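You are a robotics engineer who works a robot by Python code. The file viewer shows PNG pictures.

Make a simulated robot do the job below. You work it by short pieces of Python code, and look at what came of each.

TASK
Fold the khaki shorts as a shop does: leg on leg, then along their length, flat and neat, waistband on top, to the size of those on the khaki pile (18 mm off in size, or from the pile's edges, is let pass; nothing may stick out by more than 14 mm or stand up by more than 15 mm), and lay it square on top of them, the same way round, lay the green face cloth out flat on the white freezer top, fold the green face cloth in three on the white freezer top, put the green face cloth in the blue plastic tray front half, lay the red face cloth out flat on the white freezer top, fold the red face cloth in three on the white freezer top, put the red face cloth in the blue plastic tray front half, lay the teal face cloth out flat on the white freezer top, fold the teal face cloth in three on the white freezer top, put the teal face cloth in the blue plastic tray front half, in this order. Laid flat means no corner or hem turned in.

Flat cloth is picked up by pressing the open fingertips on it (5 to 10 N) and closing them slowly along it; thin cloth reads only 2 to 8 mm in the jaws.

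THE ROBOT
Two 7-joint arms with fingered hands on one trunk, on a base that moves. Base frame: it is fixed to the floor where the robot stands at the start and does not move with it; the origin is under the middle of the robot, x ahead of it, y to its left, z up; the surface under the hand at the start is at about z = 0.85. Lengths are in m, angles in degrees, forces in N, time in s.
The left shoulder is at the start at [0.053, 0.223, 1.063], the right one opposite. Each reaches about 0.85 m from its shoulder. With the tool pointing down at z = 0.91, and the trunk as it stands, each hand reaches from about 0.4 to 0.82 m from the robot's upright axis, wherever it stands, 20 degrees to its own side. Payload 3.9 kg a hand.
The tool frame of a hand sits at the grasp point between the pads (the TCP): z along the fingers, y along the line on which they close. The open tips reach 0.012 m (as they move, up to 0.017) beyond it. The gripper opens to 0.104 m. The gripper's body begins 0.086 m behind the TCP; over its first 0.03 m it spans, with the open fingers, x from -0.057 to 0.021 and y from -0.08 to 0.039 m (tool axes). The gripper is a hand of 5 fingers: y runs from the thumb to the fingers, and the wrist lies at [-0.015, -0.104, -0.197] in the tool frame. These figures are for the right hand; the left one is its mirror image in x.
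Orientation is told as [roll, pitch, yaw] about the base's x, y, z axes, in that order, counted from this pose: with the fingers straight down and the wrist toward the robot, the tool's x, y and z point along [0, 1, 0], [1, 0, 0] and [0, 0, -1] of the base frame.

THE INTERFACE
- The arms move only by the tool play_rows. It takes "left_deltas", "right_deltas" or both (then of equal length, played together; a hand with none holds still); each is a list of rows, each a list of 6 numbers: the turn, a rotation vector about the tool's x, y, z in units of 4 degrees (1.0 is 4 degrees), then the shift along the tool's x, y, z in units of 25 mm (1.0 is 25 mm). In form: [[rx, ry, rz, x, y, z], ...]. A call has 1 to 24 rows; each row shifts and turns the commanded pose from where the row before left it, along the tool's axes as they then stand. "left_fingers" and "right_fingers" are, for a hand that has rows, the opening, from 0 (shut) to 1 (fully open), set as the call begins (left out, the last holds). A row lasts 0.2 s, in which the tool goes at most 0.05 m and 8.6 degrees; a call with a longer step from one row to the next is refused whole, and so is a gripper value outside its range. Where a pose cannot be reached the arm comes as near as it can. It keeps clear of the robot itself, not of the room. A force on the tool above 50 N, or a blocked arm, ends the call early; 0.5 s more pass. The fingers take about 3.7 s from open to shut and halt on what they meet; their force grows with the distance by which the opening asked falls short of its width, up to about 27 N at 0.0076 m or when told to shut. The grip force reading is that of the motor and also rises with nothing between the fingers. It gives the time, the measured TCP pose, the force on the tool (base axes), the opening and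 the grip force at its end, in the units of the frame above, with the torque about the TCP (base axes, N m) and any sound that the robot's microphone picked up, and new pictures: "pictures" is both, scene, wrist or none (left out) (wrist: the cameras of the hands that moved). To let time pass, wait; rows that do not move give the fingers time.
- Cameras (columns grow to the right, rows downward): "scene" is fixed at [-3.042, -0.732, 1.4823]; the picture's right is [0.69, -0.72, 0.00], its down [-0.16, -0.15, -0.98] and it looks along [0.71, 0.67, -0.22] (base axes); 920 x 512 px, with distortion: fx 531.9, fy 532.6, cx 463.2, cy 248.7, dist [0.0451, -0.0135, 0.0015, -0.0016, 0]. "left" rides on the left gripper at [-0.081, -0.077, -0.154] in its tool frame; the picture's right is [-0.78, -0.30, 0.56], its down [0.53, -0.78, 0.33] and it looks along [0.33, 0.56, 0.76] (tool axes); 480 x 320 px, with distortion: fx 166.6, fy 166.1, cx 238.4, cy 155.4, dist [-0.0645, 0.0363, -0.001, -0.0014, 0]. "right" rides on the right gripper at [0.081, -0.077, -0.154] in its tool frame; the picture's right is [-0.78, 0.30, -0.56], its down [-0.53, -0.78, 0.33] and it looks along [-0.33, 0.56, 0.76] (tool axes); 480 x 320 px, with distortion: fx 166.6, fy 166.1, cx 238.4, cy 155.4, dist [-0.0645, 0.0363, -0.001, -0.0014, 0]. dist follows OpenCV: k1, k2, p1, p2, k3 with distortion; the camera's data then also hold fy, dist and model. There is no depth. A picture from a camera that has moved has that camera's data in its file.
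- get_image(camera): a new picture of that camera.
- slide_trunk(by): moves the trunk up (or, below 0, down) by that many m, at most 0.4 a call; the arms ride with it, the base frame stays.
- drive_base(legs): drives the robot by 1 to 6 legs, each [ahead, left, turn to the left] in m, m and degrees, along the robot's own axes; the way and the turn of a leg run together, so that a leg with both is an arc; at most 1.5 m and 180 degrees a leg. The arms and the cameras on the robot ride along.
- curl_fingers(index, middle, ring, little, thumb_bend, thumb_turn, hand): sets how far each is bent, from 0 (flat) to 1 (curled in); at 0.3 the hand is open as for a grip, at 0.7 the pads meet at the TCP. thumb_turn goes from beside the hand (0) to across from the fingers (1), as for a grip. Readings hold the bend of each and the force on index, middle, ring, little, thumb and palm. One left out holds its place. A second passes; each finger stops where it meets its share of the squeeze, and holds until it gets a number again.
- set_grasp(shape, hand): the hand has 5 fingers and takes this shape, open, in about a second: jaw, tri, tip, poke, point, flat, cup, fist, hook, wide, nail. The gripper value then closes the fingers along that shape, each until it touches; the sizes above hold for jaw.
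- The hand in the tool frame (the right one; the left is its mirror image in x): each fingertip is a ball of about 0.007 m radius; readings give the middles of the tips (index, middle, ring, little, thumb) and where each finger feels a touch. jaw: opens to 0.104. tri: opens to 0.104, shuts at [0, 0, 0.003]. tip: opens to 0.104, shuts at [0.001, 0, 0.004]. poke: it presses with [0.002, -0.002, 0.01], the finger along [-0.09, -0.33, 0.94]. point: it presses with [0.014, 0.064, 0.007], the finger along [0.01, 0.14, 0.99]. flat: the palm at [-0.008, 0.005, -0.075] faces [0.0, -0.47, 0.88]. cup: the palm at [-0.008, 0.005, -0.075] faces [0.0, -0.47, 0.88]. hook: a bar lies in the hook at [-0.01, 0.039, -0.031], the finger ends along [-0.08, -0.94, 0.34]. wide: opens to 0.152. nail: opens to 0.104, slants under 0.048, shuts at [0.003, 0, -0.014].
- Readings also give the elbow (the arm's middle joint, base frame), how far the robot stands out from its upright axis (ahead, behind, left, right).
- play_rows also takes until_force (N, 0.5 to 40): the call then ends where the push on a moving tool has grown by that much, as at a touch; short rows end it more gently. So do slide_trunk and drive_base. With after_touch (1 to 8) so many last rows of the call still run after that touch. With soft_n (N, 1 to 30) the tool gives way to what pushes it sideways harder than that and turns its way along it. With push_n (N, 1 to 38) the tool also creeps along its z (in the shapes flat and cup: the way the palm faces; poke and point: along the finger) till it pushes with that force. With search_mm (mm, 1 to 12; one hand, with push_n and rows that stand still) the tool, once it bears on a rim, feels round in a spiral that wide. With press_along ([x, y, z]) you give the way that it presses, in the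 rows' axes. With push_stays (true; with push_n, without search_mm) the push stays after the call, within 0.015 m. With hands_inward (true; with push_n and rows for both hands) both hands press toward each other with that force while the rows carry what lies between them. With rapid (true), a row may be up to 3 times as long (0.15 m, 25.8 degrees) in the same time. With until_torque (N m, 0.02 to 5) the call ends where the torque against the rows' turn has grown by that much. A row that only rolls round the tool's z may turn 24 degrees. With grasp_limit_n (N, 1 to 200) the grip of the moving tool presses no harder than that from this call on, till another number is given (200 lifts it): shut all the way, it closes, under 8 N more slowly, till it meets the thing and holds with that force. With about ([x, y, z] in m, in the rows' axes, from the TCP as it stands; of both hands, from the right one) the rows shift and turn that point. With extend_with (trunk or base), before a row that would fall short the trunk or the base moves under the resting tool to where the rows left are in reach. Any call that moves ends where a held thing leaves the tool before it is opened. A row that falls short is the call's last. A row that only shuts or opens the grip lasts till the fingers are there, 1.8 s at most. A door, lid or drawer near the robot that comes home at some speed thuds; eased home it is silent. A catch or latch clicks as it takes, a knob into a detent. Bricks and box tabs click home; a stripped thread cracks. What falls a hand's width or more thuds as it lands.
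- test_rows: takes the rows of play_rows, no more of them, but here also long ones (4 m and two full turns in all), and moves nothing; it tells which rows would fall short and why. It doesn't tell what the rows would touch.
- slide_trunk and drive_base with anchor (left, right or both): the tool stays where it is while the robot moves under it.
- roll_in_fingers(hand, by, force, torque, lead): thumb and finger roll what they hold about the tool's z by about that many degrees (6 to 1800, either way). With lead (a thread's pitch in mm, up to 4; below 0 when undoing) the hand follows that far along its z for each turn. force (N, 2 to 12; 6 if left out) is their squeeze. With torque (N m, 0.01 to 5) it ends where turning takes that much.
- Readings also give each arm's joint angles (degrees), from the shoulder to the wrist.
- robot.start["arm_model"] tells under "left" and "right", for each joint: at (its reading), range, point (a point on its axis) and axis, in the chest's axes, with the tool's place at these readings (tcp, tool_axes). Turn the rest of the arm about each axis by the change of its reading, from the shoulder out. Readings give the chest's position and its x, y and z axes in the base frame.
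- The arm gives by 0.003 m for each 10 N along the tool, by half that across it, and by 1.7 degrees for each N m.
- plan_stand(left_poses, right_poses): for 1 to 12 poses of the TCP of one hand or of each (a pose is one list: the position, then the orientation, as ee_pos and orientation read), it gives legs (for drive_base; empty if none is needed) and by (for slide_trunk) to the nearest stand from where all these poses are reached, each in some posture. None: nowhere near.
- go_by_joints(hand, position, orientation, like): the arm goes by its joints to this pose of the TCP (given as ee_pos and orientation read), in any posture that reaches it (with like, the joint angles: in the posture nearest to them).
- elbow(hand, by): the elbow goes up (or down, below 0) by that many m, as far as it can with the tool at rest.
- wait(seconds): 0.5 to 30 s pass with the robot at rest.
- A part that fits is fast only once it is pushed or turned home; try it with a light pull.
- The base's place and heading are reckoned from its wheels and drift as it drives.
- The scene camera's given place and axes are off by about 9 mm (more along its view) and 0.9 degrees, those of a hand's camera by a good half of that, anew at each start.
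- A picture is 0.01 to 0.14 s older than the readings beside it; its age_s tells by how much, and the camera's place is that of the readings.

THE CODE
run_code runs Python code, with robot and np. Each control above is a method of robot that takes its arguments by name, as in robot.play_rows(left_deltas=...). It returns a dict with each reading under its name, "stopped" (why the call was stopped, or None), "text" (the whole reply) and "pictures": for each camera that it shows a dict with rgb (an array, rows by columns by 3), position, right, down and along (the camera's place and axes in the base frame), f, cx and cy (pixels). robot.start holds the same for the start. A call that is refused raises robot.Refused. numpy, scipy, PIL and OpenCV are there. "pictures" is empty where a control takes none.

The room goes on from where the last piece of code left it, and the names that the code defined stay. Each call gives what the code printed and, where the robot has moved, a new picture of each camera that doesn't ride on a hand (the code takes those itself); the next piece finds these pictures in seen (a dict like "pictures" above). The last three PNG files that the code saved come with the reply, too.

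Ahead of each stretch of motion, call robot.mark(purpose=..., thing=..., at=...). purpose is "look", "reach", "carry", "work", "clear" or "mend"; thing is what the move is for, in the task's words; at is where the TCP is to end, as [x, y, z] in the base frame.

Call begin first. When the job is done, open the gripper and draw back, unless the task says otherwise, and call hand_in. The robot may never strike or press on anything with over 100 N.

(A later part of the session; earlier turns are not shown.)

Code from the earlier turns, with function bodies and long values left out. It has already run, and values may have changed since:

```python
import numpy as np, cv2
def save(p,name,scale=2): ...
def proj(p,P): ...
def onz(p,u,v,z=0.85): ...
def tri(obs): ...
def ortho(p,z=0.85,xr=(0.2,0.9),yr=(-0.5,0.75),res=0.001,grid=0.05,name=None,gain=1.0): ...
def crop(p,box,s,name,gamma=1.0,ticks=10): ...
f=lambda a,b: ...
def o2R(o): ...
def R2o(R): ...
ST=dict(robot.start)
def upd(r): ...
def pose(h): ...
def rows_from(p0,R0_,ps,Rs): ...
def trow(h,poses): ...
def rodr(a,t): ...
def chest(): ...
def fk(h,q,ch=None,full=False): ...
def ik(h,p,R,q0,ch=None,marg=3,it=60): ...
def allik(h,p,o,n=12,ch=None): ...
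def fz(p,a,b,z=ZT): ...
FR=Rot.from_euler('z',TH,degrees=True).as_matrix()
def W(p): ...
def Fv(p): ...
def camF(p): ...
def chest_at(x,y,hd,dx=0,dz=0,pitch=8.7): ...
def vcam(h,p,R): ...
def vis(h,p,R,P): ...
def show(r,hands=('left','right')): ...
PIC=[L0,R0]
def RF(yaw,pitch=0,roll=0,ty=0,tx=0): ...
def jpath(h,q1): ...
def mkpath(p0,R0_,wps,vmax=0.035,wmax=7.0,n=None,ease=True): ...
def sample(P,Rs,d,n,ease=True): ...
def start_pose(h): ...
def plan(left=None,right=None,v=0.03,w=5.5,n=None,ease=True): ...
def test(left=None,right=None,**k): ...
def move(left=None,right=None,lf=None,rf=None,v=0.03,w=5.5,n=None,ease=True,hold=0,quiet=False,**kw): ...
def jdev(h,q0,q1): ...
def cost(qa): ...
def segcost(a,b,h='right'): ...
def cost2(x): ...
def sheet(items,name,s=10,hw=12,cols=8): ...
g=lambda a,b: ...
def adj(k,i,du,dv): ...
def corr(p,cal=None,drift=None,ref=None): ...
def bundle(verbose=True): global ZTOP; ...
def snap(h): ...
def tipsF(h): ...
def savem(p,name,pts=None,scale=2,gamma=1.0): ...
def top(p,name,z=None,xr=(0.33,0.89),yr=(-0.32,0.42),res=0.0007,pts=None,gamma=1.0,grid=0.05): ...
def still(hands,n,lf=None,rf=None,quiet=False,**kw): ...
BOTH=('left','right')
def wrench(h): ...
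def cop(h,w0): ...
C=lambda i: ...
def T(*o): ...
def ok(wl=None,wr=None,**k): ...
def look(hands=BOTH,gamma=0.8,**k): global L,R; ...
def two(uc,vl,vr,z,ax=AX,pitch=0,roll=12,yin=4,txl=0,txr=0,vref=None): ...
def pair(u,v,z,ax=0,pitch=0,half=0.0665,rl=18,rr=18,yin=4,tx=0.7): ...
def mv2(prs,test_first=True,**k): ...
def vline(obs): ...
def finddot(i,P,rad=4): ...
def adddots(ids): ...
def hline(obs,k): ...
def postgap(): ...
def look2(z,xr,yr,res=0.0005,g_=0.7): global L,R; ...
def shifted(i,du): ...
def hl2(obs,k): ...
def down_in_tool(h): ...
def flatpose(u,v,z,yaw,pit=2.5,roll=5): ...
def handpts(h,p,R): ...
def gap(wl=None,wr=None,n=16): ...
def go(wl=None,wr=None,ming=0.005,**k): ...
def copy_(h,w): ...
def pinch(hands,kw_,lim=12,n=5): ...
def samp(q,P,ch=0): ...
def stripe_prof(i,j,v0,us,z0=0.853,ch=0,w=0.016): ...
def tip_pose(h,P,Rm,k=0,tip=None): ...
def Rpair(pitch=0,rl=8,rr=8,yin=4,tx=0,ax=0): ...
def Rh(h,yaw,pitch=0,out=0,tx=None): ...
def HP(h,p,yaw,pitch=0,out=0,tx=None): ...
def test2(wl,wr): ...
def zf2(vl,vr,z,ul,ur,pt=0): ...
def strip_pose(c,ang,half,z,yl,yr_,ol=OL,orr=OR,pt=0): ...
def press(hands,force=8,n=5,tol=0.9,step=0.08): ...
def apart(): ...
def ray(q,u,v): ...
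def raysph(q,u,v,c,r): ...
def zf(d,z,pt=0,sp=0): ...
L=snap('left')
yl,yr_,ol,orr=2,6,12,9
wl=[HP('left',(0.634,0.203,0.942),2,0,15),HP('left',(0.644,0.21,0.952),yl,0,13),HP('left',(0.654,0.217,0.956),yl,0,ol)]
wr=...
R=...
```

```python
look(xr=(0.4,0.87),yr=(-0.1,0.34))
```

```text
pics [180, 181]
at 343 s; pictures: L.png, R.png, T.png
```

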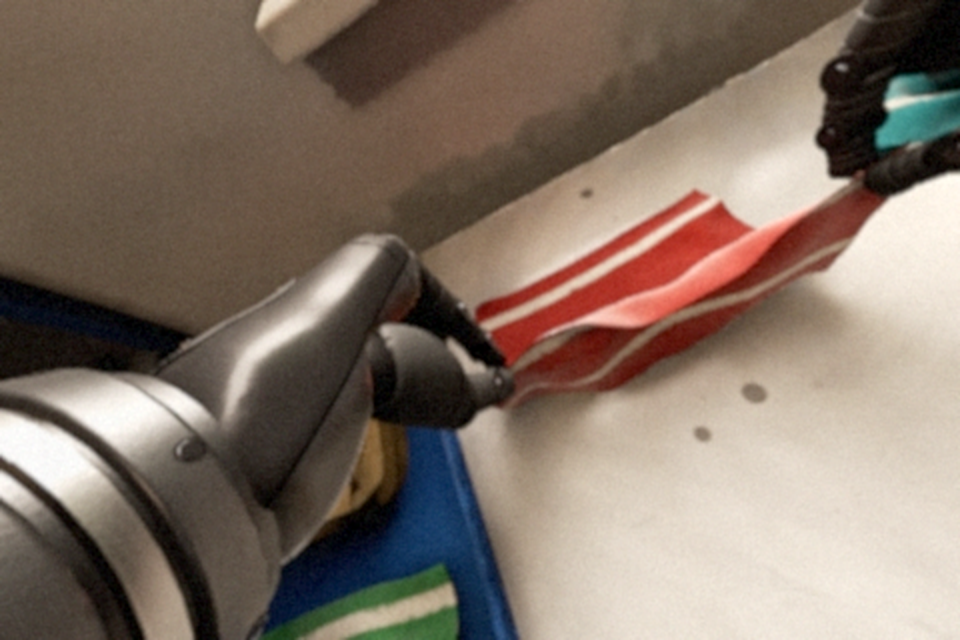

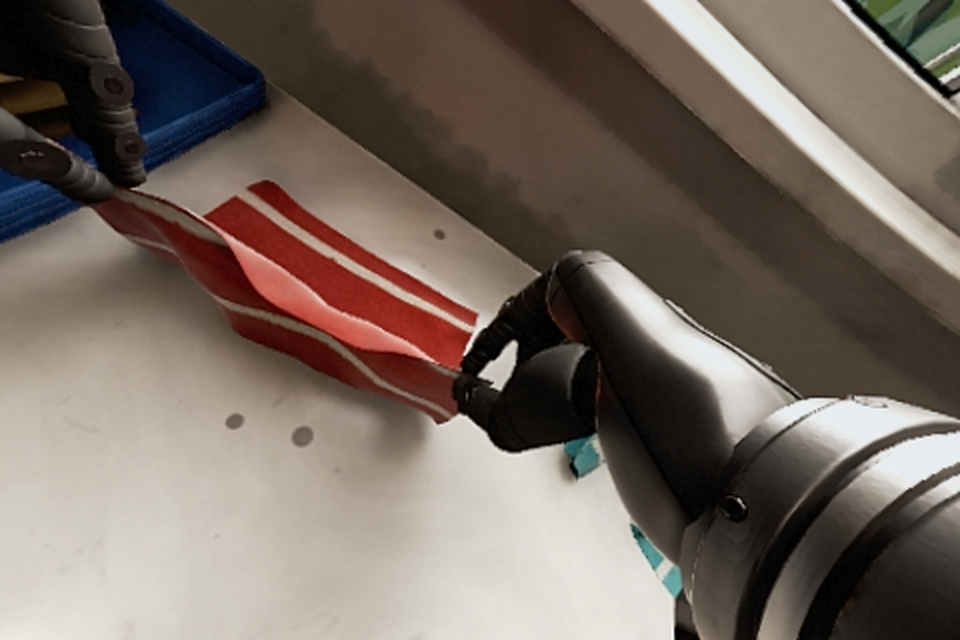

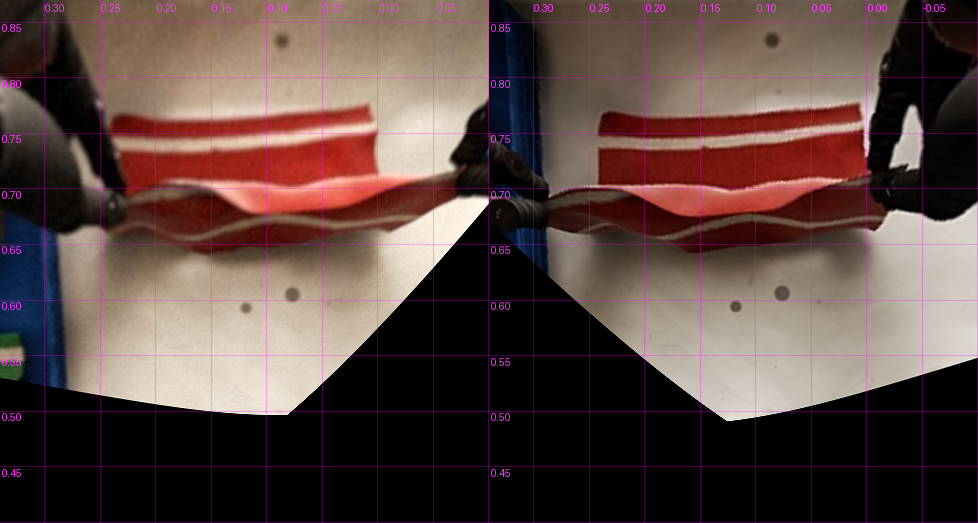

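```python
robot.mark(purpose='work',thing='red face cloth',at=W((0.762,0.226,0.873)).tolist())
wl=[];wr=[]
for d,z,vl,vr in ((0.076,0.952,0.221,0.016),(0.048,0.927,0.224,0.018),(0.023,0.899,0.226,0.020),(0.004,0.873,0.227,0.021)):
    wl.append(HP('left',(0.765-d,vl,z),yl,0,ol));wr.append(HP('right',(0.776-d,vr,z),yr_,0,orr))
r=go(wl,wr,n=12,hold=1)
apart()
look(xr=(0.55,0.87),yr=(-0.06,0.30),res=0.0006)
```

```text
t 345.8 stopped None
left F [0.7612 0.2278 0.8722] oF [-12.2   0.2   2.2] force [0.5, 0.0, 0.2] open 0.0 grip 10.3 ff [0.1, 0.0, 0.0, 0.1, 0.0, 0.0] q [111.4, 23.6, -85.8, 67.7, 72.1, -65.4, 53.9] elb [0.312, 0.556, 1.02]
right F [0.7726 0.0217 0.8729] oF [9.1 0.3 6.1] force [0.2, 0.1, 0.3] open 0.0118 grip 11.9 ff [0.0, 0.0, 0.0, 0.0, 0.0, 0.0] q [114.7, 24.8, -91.9, 62.1, -96.9, 60.5, -142.6] elb [0.454, -0.108, 1.035]
   left joints allow a turn about the tool's z of : [70.0, -60.0]
   right joints allow a turn about the tool's z of : [70.0, -10.0]
{'left': 0.0139, 'right': 0.0148}
pics [182, 183]
at 346 s; pictures: scene, L.png, R.png, T.png
```

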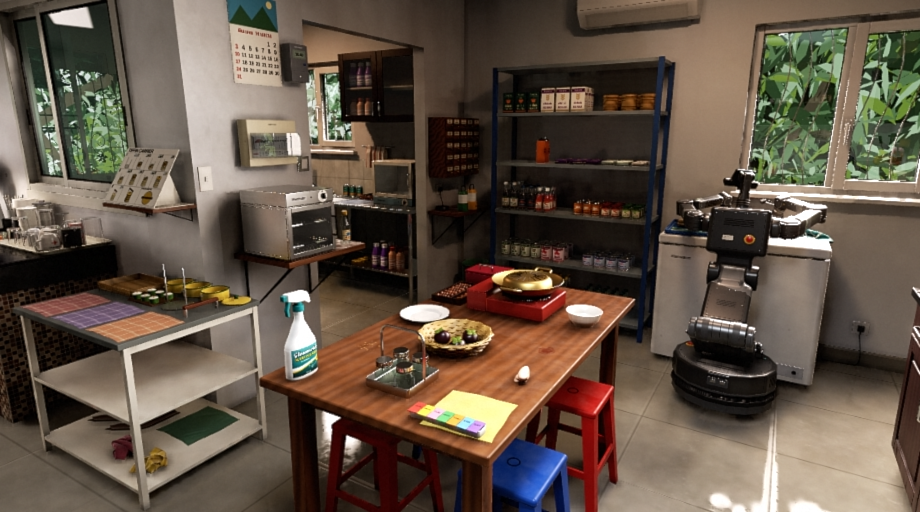

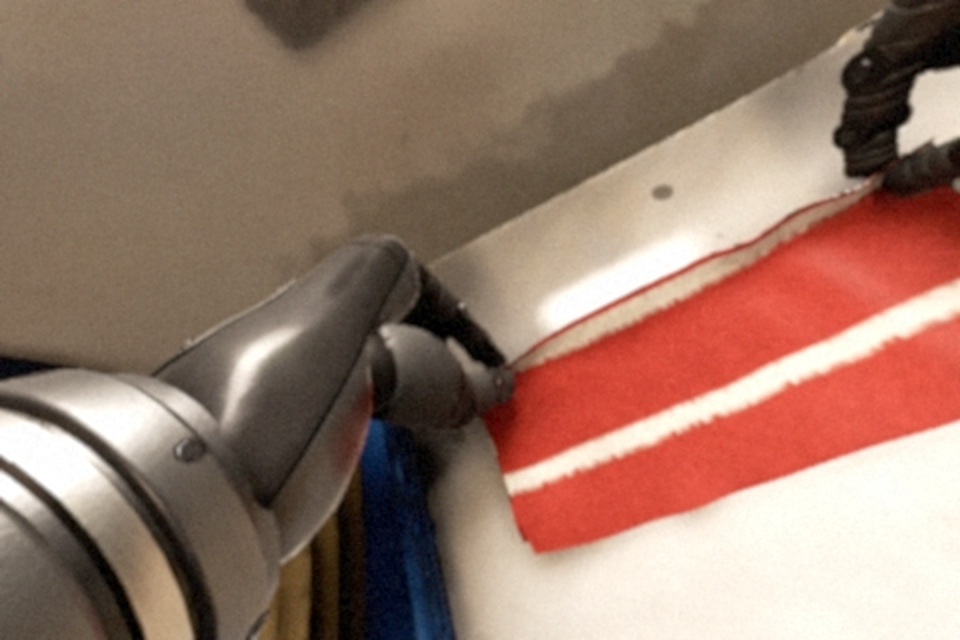

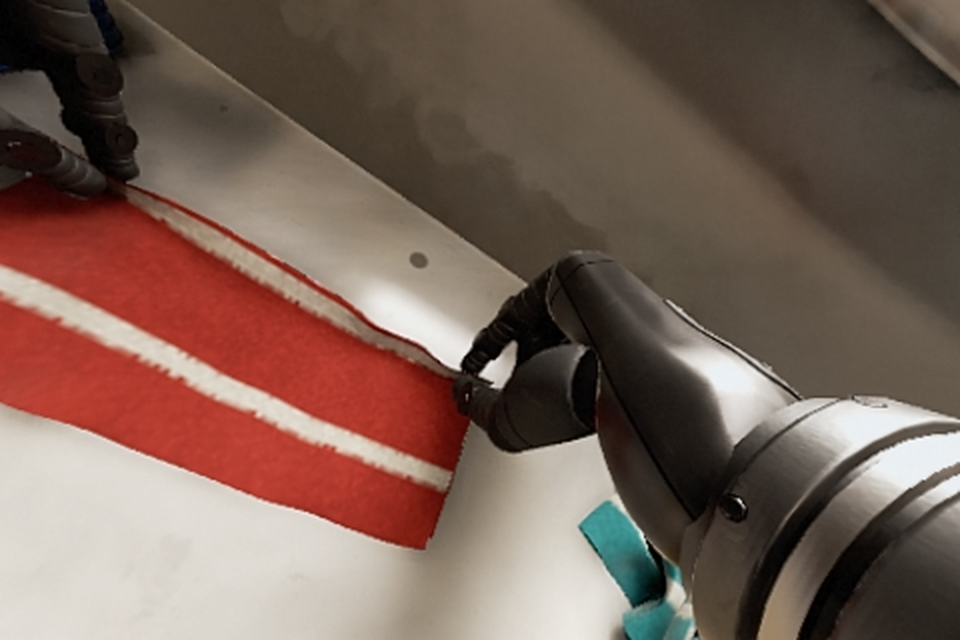

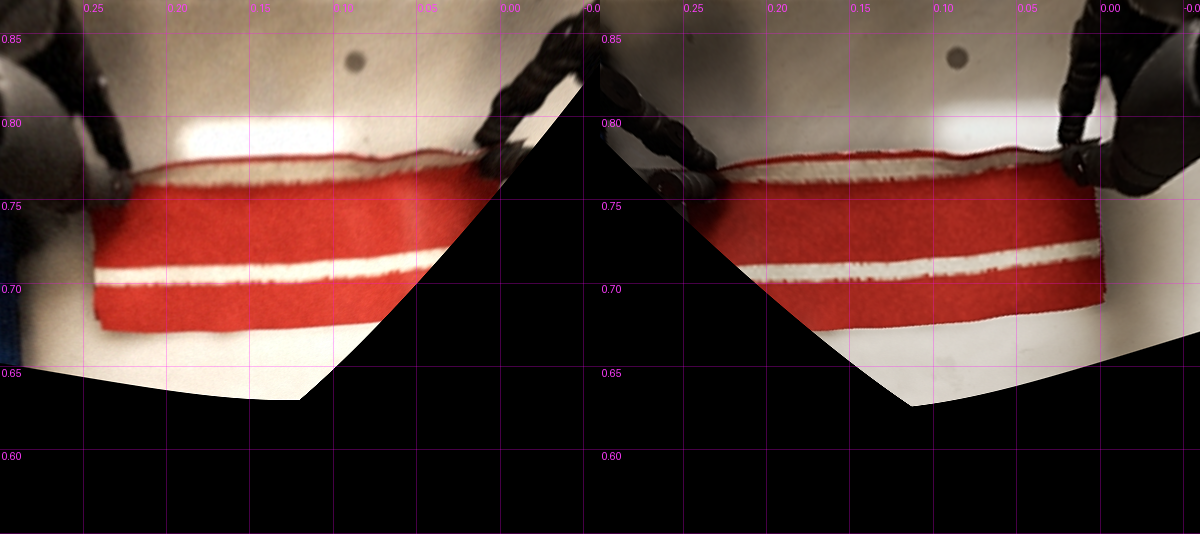

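```python
robot.mark(purpose='clear',thing='red face cloth',at=W((0.735,0.222,0.915)).tolist())
still(BOTH,3,lf=0.15,rf=0.15,quiet=True)
wl=[HP('left',(0.777,0.227,0.874),yl,0,ol),HP('left',(0.779,0.226,0.897),yl,0,ol),HP('left',(0.735,0.222,0.92),yl,0,ol)]
wr=[HP('right',(0.788,0.021,0.874),yr_,0,orr),HP('right',(0.790,0.022,0.897),yr_,0,orr),HP('right',(0.745,0.024,0.92),yr_,0,orr-2)]
r=go(wl,wr,n=9,hold=2)
look(xr=(0.55,0.87),yr=(-0.06,0.30),res=0.0006)
```

```text
t 349.8 stopped None
left F [0.7352 0.2224 0.9202] oF [-11.8   0.5   1.7] force [0.3, 0.2, 0.1] open 0.0182 grip 0.0 ff [0.0, 0.0, 0.0, 0.0, 0.0, 0.0] q [115.4, 24.8, -83.1, 72.4, 73.7, -72.0, 55.4] elb [0.305, 0.561, 1.042]
right F [0.7449 0.0241 0.9195] oF [7.2 0.7 6.1] force [0.2, 0.0, 0.0] open 0.0179 grip 0.0 ff [0.0, 0.0, 0.1, 0.1, 0.1, 0.0] q [121.3, 26.6, -93.7, 68.2, -95.1, 65.6, -139.0] elb [0.445, -0.119, 1.068]
   left_mean force : [0.33, 0.15, 0.1]
   right_mean force : [0.17, -0.13, -0.09]
   left joints allow a turn about the tool's z of : [80.0, -70.0]
   right joints allow a turn about the tool's z of : [80.0, -20.0]
pics [184, 185]
at 350 s; pictures: scene, L.png, R.png, T.png
```

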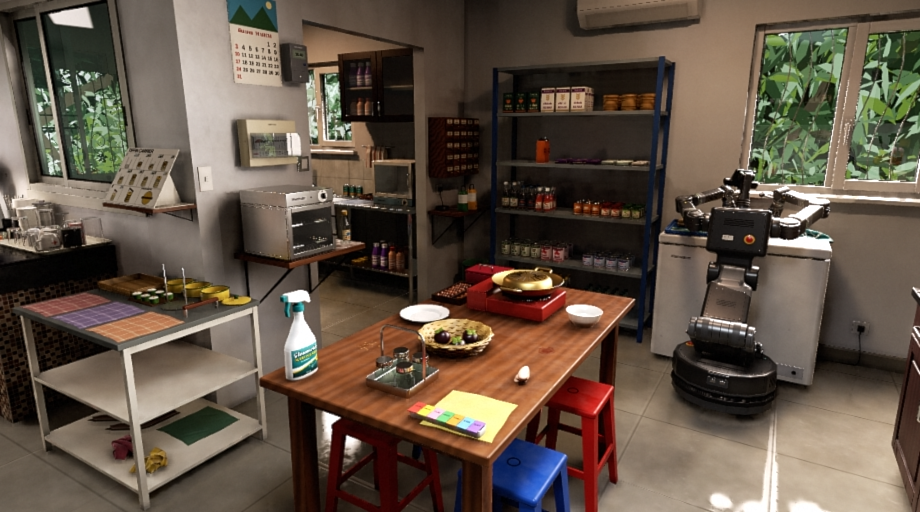

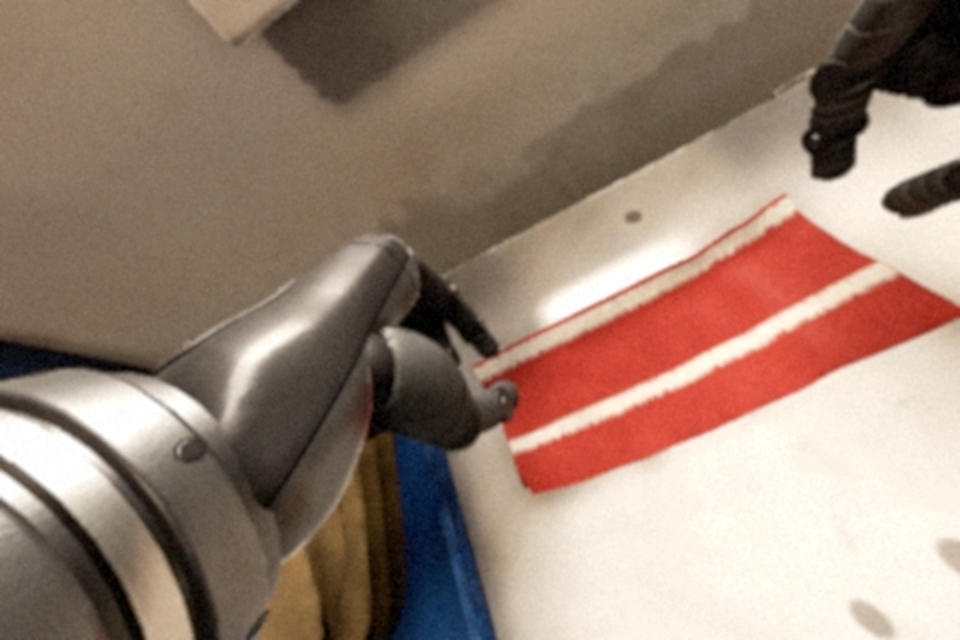

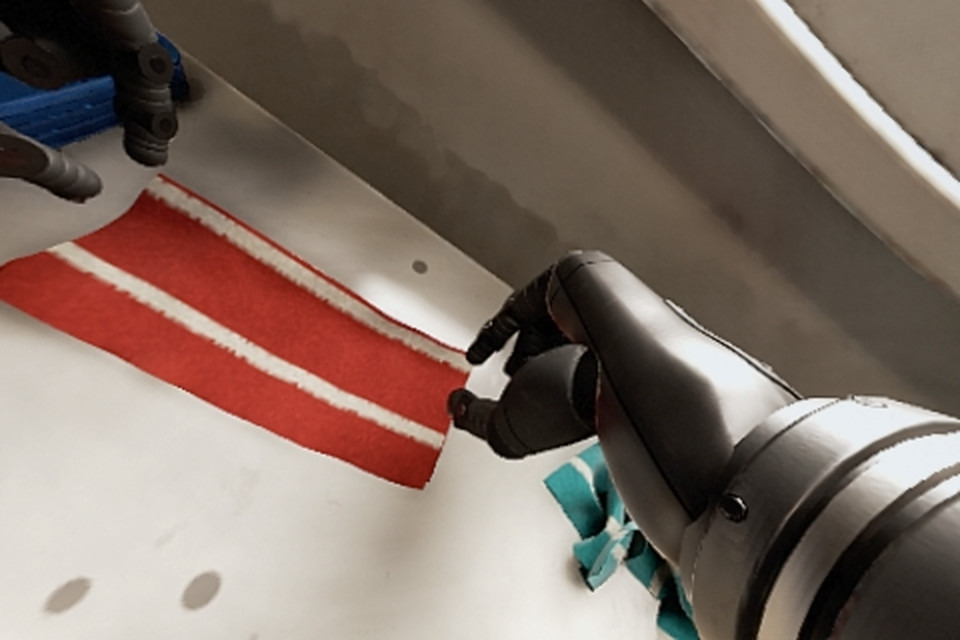

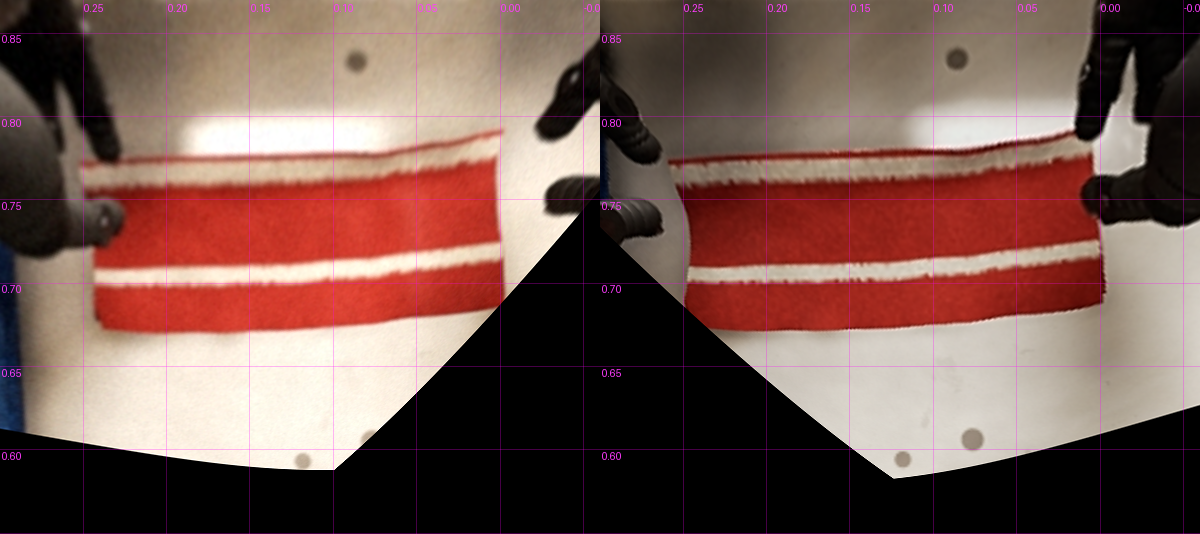

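```python
T((184,*g(475,367)),(185,*g(160,175)))
T((184,*g(478,385)),(185,*g(146,192)))
T((184,*g(785,195)),(185,*g(476,357)))
T((184,*g(960,313)),(185,*g(424,489)))
for i in range(160,186):
    p=PIC[i];print(i,p['hand'],round(p['t']),np.round(Fv(p['pose'][0]),3))
```

```text
[0.7653 0.2469 0.866 ] [(-0.4, -0.7), (-0.7, 0.8)]
[0.7573 0.2536 0.8503] [(-0.3, -0.6), (-0.6, 0.6)]
[0.7837 0.0104 0.8676] [(-0.6, -0.9), (-0.5, 0.8)]
[ 0.689  -0.0044  0.8465] [(-1.2, -0.6), (-0.3, 0.6)]
160 left 302 [ 0.602 -0.029  1.009]
161 right 302 [ 0.58  -0.071  1.211]
162 left 307 [ 0.604 -0.032  1.012]
163 right 307 [ 0.58  -0.071  1.211]
164 left 313 [0.481 0.208 1.166]
165 right 313 [0.48  0.002 1.166]
166 left 318 [0.745 0.225 0.879]
167 right 318 [0.744 0.005 0.879]
168 left 324 [0.68  0.225 0.951]
169 right 324 [ 0.679 -0.001  0.951]
170 left 326 [0.575 0.192 0.935]
171 right 326 [ 0.604 -0.018  0.934]
172 left 335 [0.646 0.199 0.954]
173 right 335 [ 0.677 -0.002  0.953]
174 left 339 [0.631 0.199 0.938]
175 right 339 [0.608 0.02  0.86 ]
176 left 340 [0.631 0.199 0.938]
177 right 340 [0.608 0.019 0.86 ]
178 left 342 [0.654 0.216 0.956]
179 right 342 [0.668 0.015 0.956]
180 left 342 [0.654 0.216 0.956]
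181 right 342 [0.668 0.015 0.956]
182 left 346 [0.761 0.228 0.872]
183 right 346 [0.773 0.022 0.873]
184 left 350 [0.735 0.222 0.92 ]
185 right 350 [0.745 0.024 0.92 ]
at 350 s; pictures: none, as the robot has not moved
```

```python
for i in range(128,160):
    p=PIC[i];print(i,p['hand'],round(p['t']),np.round(Fv(p['pose'][0]),3),np.round(R2o(FR.T@p['pose'][1]),1))
for (a,b,c,d) in ((2,10,12,6),(0,12,12,6),(0,14,11,5),(2,12,13,5),(-2,12,11,5)):
    print(a,b,c,d,gap([HP('left',(0.722,0.222,0.872),a,0,c)],[HP('right',(0.736,0.024,0.872),b,0,d)]))
```

```text
128 left 244 [0.622 0.046 0.869] [ -8.1   0.2 -84.9]
129 right 244 [0.425 0.038 0.873] [ 12.8   0.3 -81.8]
130 left 247 [0.622 0.046 0.869] [ -8.1   0.2 -84.9]
131 right 247 [0.431 0.048 0.862] [ 13.2   0.  -84.2]
132 left 252 [0.622 0.046 0.869] [ -8.1   0.2 -84.9]
133 right 252 [0.43  0.049 0.862] [ 13.3  -1.1 -84.5]
134 left 254 [0.622 0.065 0.924] [ -7.7   0.3 -82.3]
135 right 254 [0.428 0.055 0.922] [ 12.9   0.4 -81. ]
136 left 256 [0.594 0.251 0.964] [ -8.3   0.  -46.9]
137 right 256 [0.44  0.13  0.965] [ 12.9   0.3 -45.7]
138 left 259 [0.504 0.534 0.931] [-14.7   0.6   5.1]
139 right 259 [0.504 0.366 0.93 ] [17.9  0.8  6.3]
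140 left 261 [0.537 0.542 0.888] [-12.2   0.3   4.9]
141 right 261 [0.537 0.358 0.889] [15.4  0.4  6.2]
142 left 266 [0.53  0.546 0.867] [-8.2  0.1  4.9]
143 right 266 [0.53  0.354 0.866] [11.9  0.1  6.1]
144 left 268 [0.509 0.535 0.949] [-7.8  6.   1.9]
145 right 268 [0.51  0.311 0.949] [9.9 6.7 3.9]
146 left 275 [0.521 0.552 0.917] [-8.1  1.8 -0.4]
147 right 275 [0.528 0.328 0.917] [9.2 2.2 2.8]
148 left 280 [0.48  0.049 0.96 ] [ -5.9   5.1 -34.8]
149 right 280 [ 0.52  -0.211  0.955] [ 6.3  5.2 15. ]
150 left 284 [0.48  0.049 0.96 ] [ -5.9   5.1 -34.8]
151 right 284 [ 0.495 -0.209  0.862] [  7.1   0.  -30. ]
152 left 290 [0.541 0.151 0.985] [-60.2   1.4  -7.7]
153 right 290 [ 0.571 -0.048  1.198] [ 11.7 -27.2  -7.7]
154 left 290 [0.541 0.151 0.985] [-60.2   1.4  -7.7]
155 right 290 [ 0.571 -0.048  1.198] [ 11.7 -27.2  -7.7]
156 left 298 [0.555 0.055 1.002] [-79.9   0.1  21.9]
157 right 298 [ 0.579 -0.07   1.211] [ 12.3 -27.8 -88.1]
158 left 300 [0.554 0.054 1.003] [-80.1   0.1  21.8]
159 right 300 [ 0.58  -0.07   1.211] [ 12.3 -27.9 -88.1]
2 10 12 6 0.027
0 12 12 6 0.027
0 14 11 5 0.027
2 12 13 5 0.027
-2 12 11 5 0.027
at 350 s; pictures: none, as the robot has not moved
```

```python
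yl,yr_,ol,orr=2,9,9,5
print(gap([HP('left',(0.722,0.222,0.872),yl,0,ol)],[HP('right',(0.736,0.024,0.872),yr_,0,orr)]))
robot.mark(purpose='reach',thing='red face cloth',at=W((0.722,0.222,0.862)).tolist())
r=go([HP('left',(0.723,0.222,0.895),yl,0,ol),HP('left',(0.722,0.222,0.871),yl,0,ol)],[HP('right',(0.737,0.024,0.895),yr_,0,orr),HP('right',(0.736,0.024,0.871),yr_,0,orr)],lf=0.38,rf=0.38,n=6,hold=1,quiet=True)
kw=press(BOTH,8.5)
apart()
look(xr=(0.55,0.87),yr=(-0.06,0.30),res=0.0006)
```

```text
0.016
{'left': ([-9.5, 11.1], 27.1, 0.8637), 'right': ([-25.6, 11.5], 27.2, 0.8625)}
{'left': ([-0.1, 7.0], 27.4, 0.8635), 'right': ([-6.8, 9.1], 27.1, 0.8628)}
{'left': 0.0548, 'right': 0.0542}
pics [186, 187]
at 354 s; pictures: scene, L.png, R.png, T.png
```

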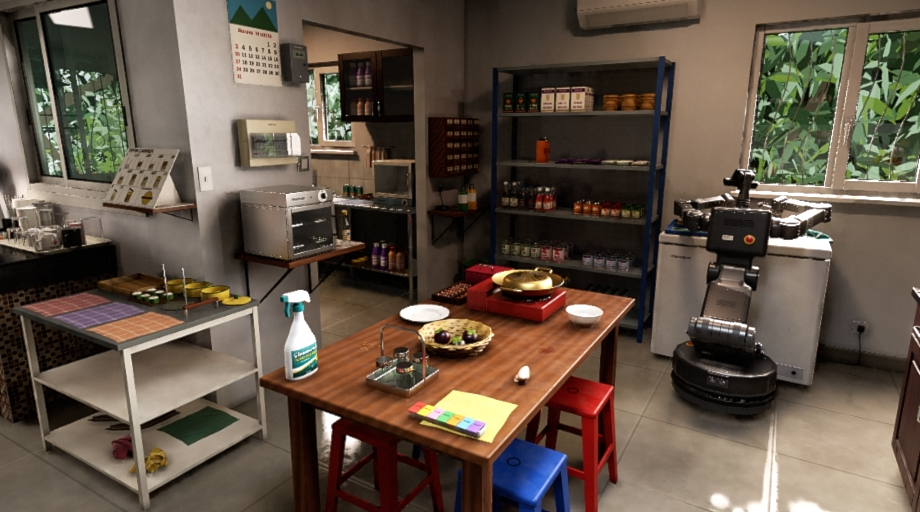

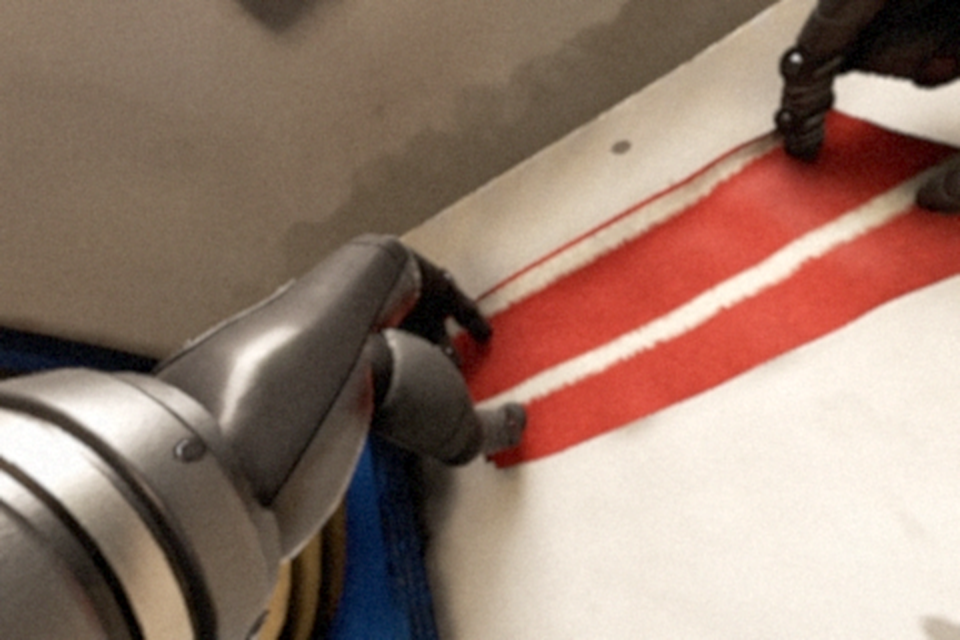

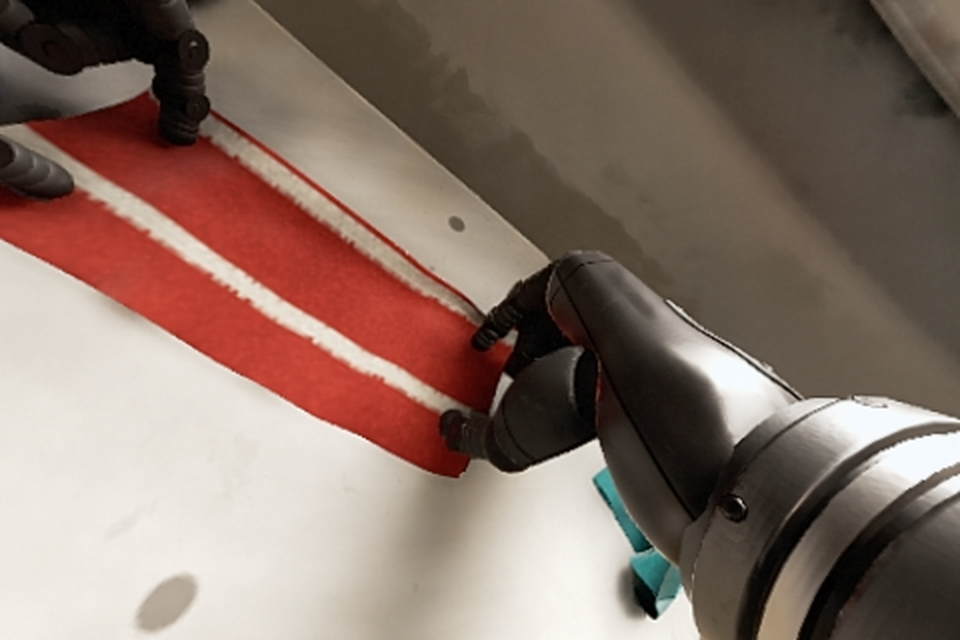

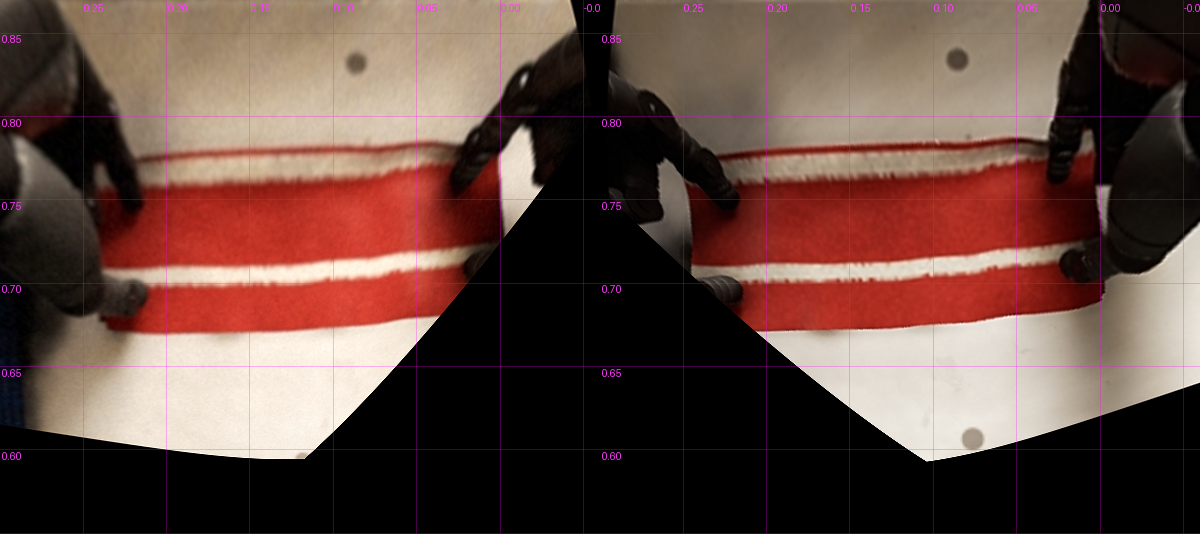

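```python
robot.mark(purpose='work',thing='red face cloth',at=W((0.722,0.222,0.862)).tolist())
pinch(BOTH,kw,lim=7.8,n=12)
r=still(BOTH,2,lf=0,rf=0,grasp_limit_n=12)
apart()
look(xr=(0.55,0.87),yr=(-0.06,0.30),res=0.0006)
```

```text
t 358.2 stopped None
left F [0.7211 0.218  0.8647] oF [-9.5  0.1  2.1] force [-0.5, -0.5, 8.9] open 0.0 grip 7.9 ff [0.0, 0.0, 0.0, 0.0, 0.1, 0.0] q [111.8, 26.3, -87.1, 79.1, 68.1, -69.3, 61.9] elb [0.303, 0.568, 1.021]
right F [0.7366 0.0246 0.8625] oF [ 4.9 -0.2  8.8] force [0.6, -0.1, 8.5] open 0.0026 grip 7.9 ff [0.0, 0.1, 0.0, 0.0, 0.0, 0.0] q [116.8, 28.7, -96.1, 74.3, -100.6, 60.4, -136.9] elb [0.448, -0.13, 1.043]
   left_mean force : [0.15, -0.32, 8.89]
   right_mean force : [0.55, -0.06, 8.24]
   left joints allow a turn about the tool's z of : [90.0, -80.0]
   right joints allow a turn about the tool's z of : [90.0, -20.0]
left tips apart 0.0165
right tips apart 0.0166
t 359.1 stopped None
left F [0.7209 0.2185 0.8651] oF [-9.5  0.1  2.1] force [0.1, -1.3, 9.0] open 0.0 grip 12.0 ff [0.1, 0.0, 0.0, 0.1, 0.0, 0.1] q [111.8, 26.3, -87.1, 79.2, 68.1, -69.3, 61.9] elb [0.303, 0.569, 1.021]
right F [0.7363 0.026  0.8625] oF [ 5.  -0.1  8.9] force [-0.2, 1.6, 8.9] open 0.0006 grip 11.9 ff [0.0, 0.1, 0.0, 0.0, 0.1, 0.1] q [116.8, 28.7, -96.0, 74.3, -100.5, 60.4, -136.9] elb [0.448, -0.13, 1.043]
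   left_mean force : [0.01, -0.76, 9.26]
   right_mean force : [0.0, 0.63, 8.67]
   left joints allow a turn about the tool's z of : [90.0, -80.0]
   right joints allow a turn about the tool's z of : [90.0, -20.0]
{'left': 0.0159, 'right': 0.0158}
pics [188, 189]
at 359 s; pictures: scene, L.png, R.png, T.png
```

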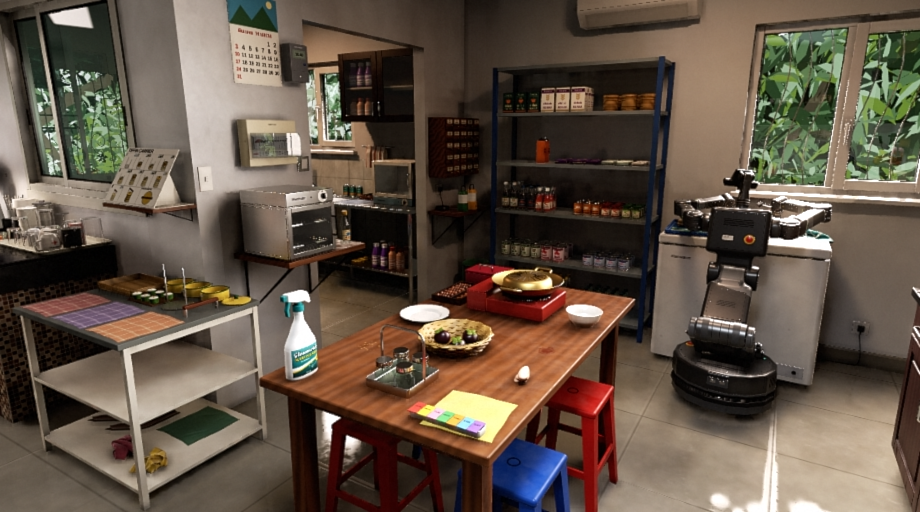

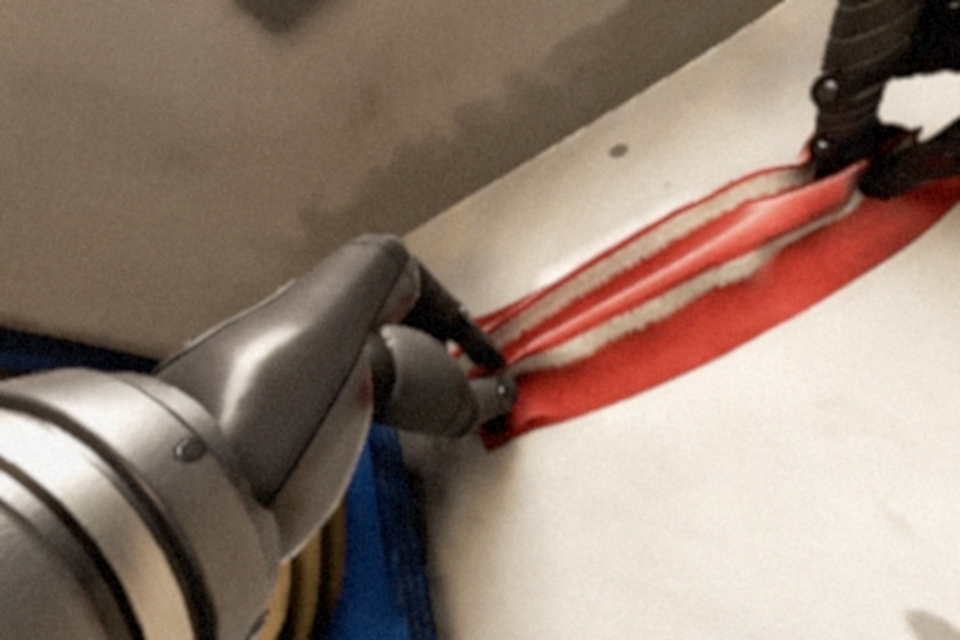

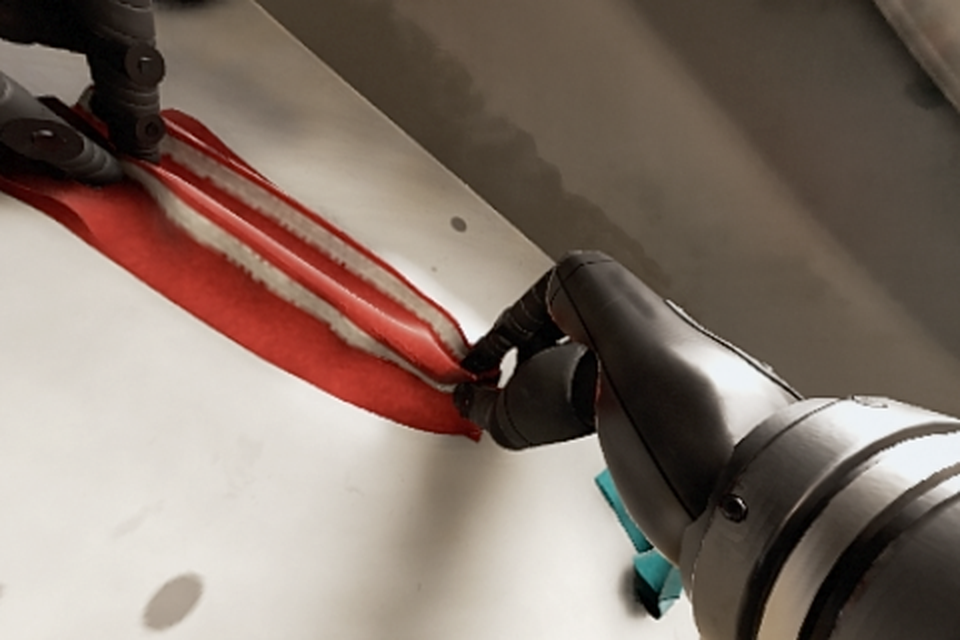

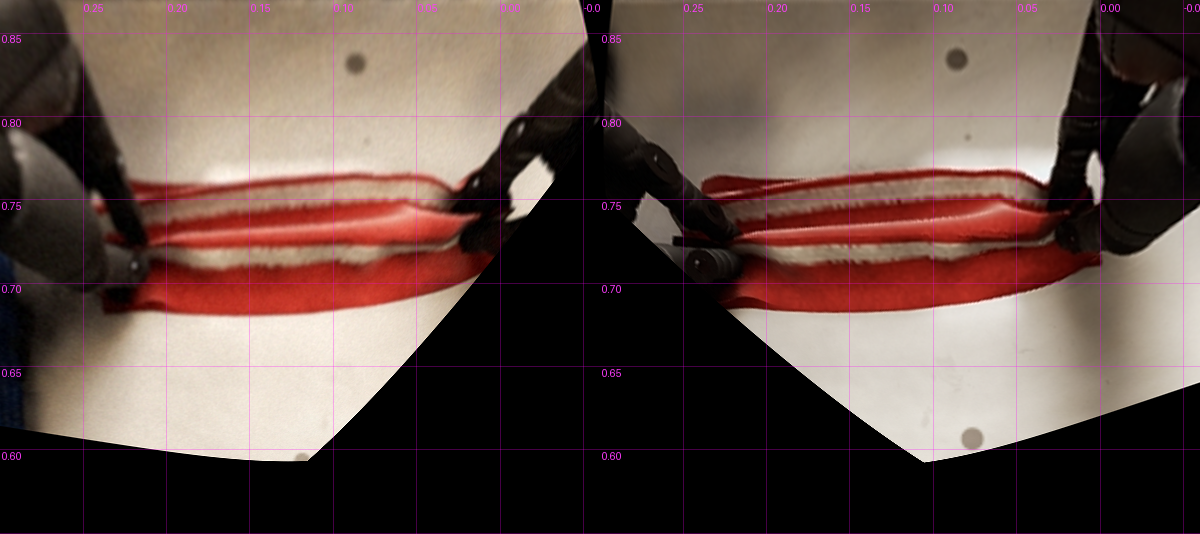

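```python
robot.mark(purpose='carry',thing='red face cloth',at=W((0.525,0.545,0.885)).tolist())
r=go([HP('left',(0.719,0.221,0.885),yl,0,ol),HP('left',(0.708,0.225,0.915),yl,0,ol+1)],[HP('right',(0.734,0.026,0.885),yr_,0,orr),HP('right',(0.722,0.030,0.915),yr_,0,orr+1)],n=6,hold=1,quiet=True)
apart()
look(xr=(0.55,0.87),yr=(-0.06,0.30),res=0.0006)
```

```text
{'left': 0.0147, 'right': 0.0162}
pics [190, 191]
at 361 s; pictures: scene, L.png, R.png, T.png
```

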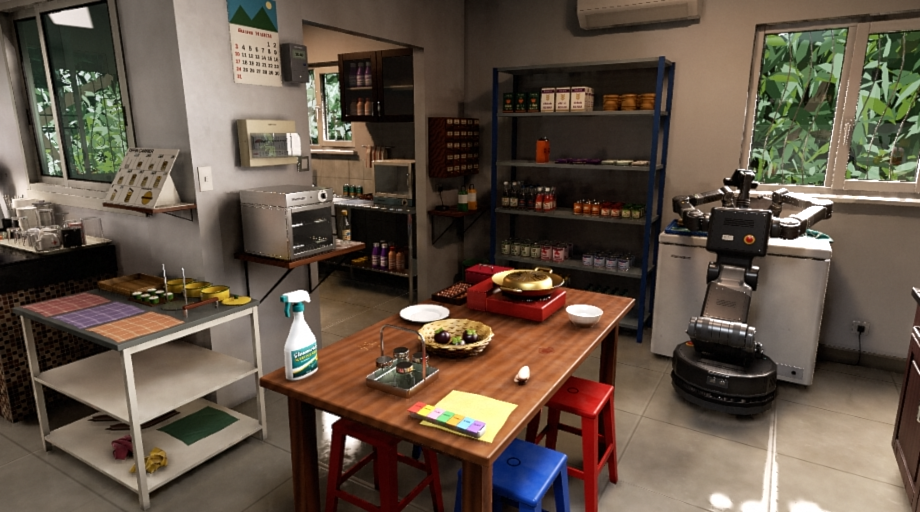

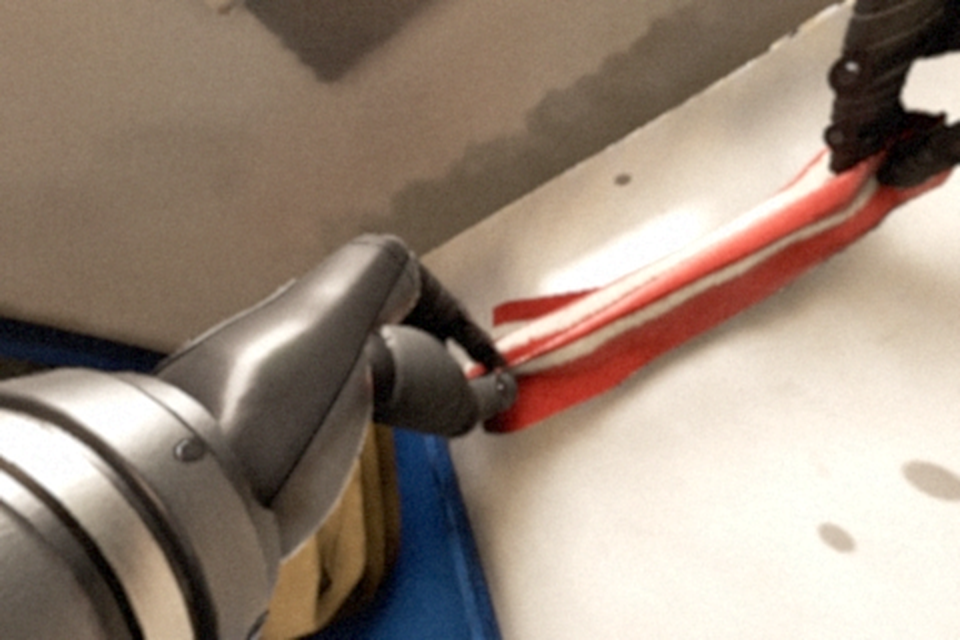

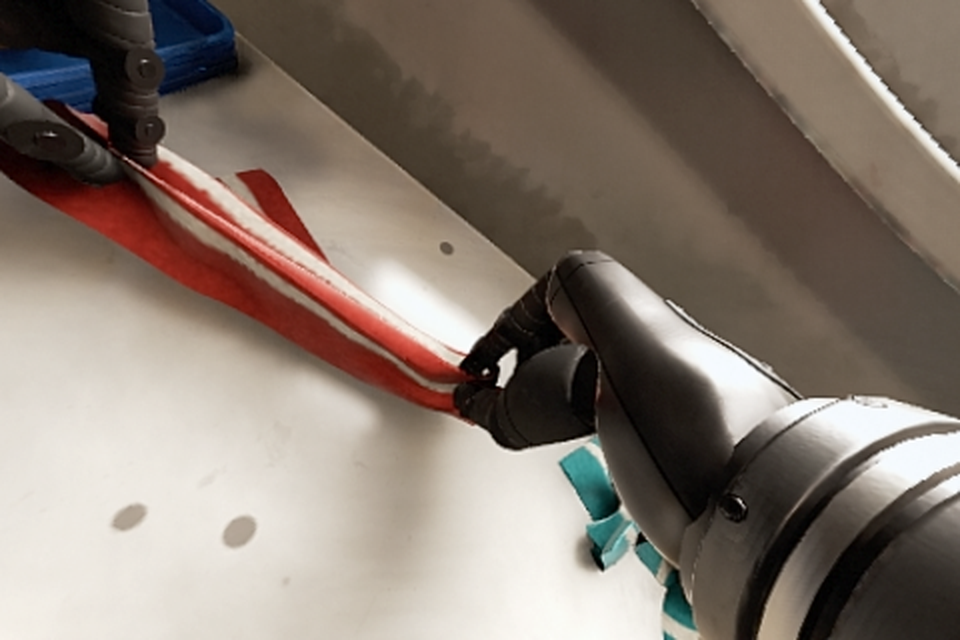

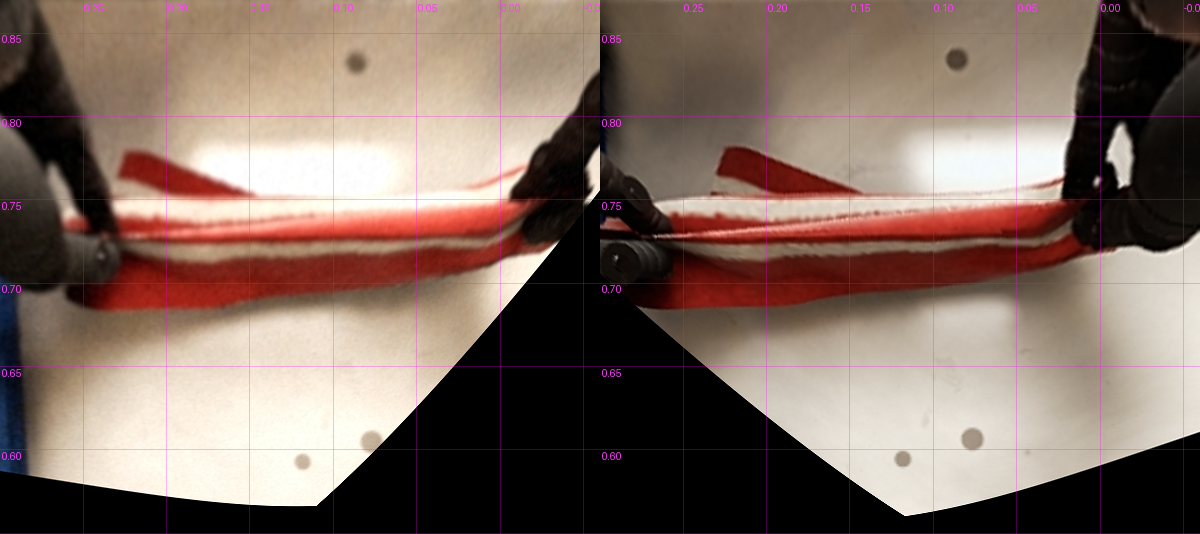

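```python
crop(PIC[190],(220,120,380,240),6,'a.png',0.6)
crop(PIC[191],(0,40,200,190),5,'b.png',0.6)
T((190,*g(497,303)),(191,*g(262,169)))
crop(PIC[188],(210,130,330,240),8,'c.png',0.6)
```

```text
[0.7761 0.2182 0.861 ] [(-0.1, -0.2), (-0.1, 0.2)]
at 361 s; pictures: a.png, b.png, c.png
```

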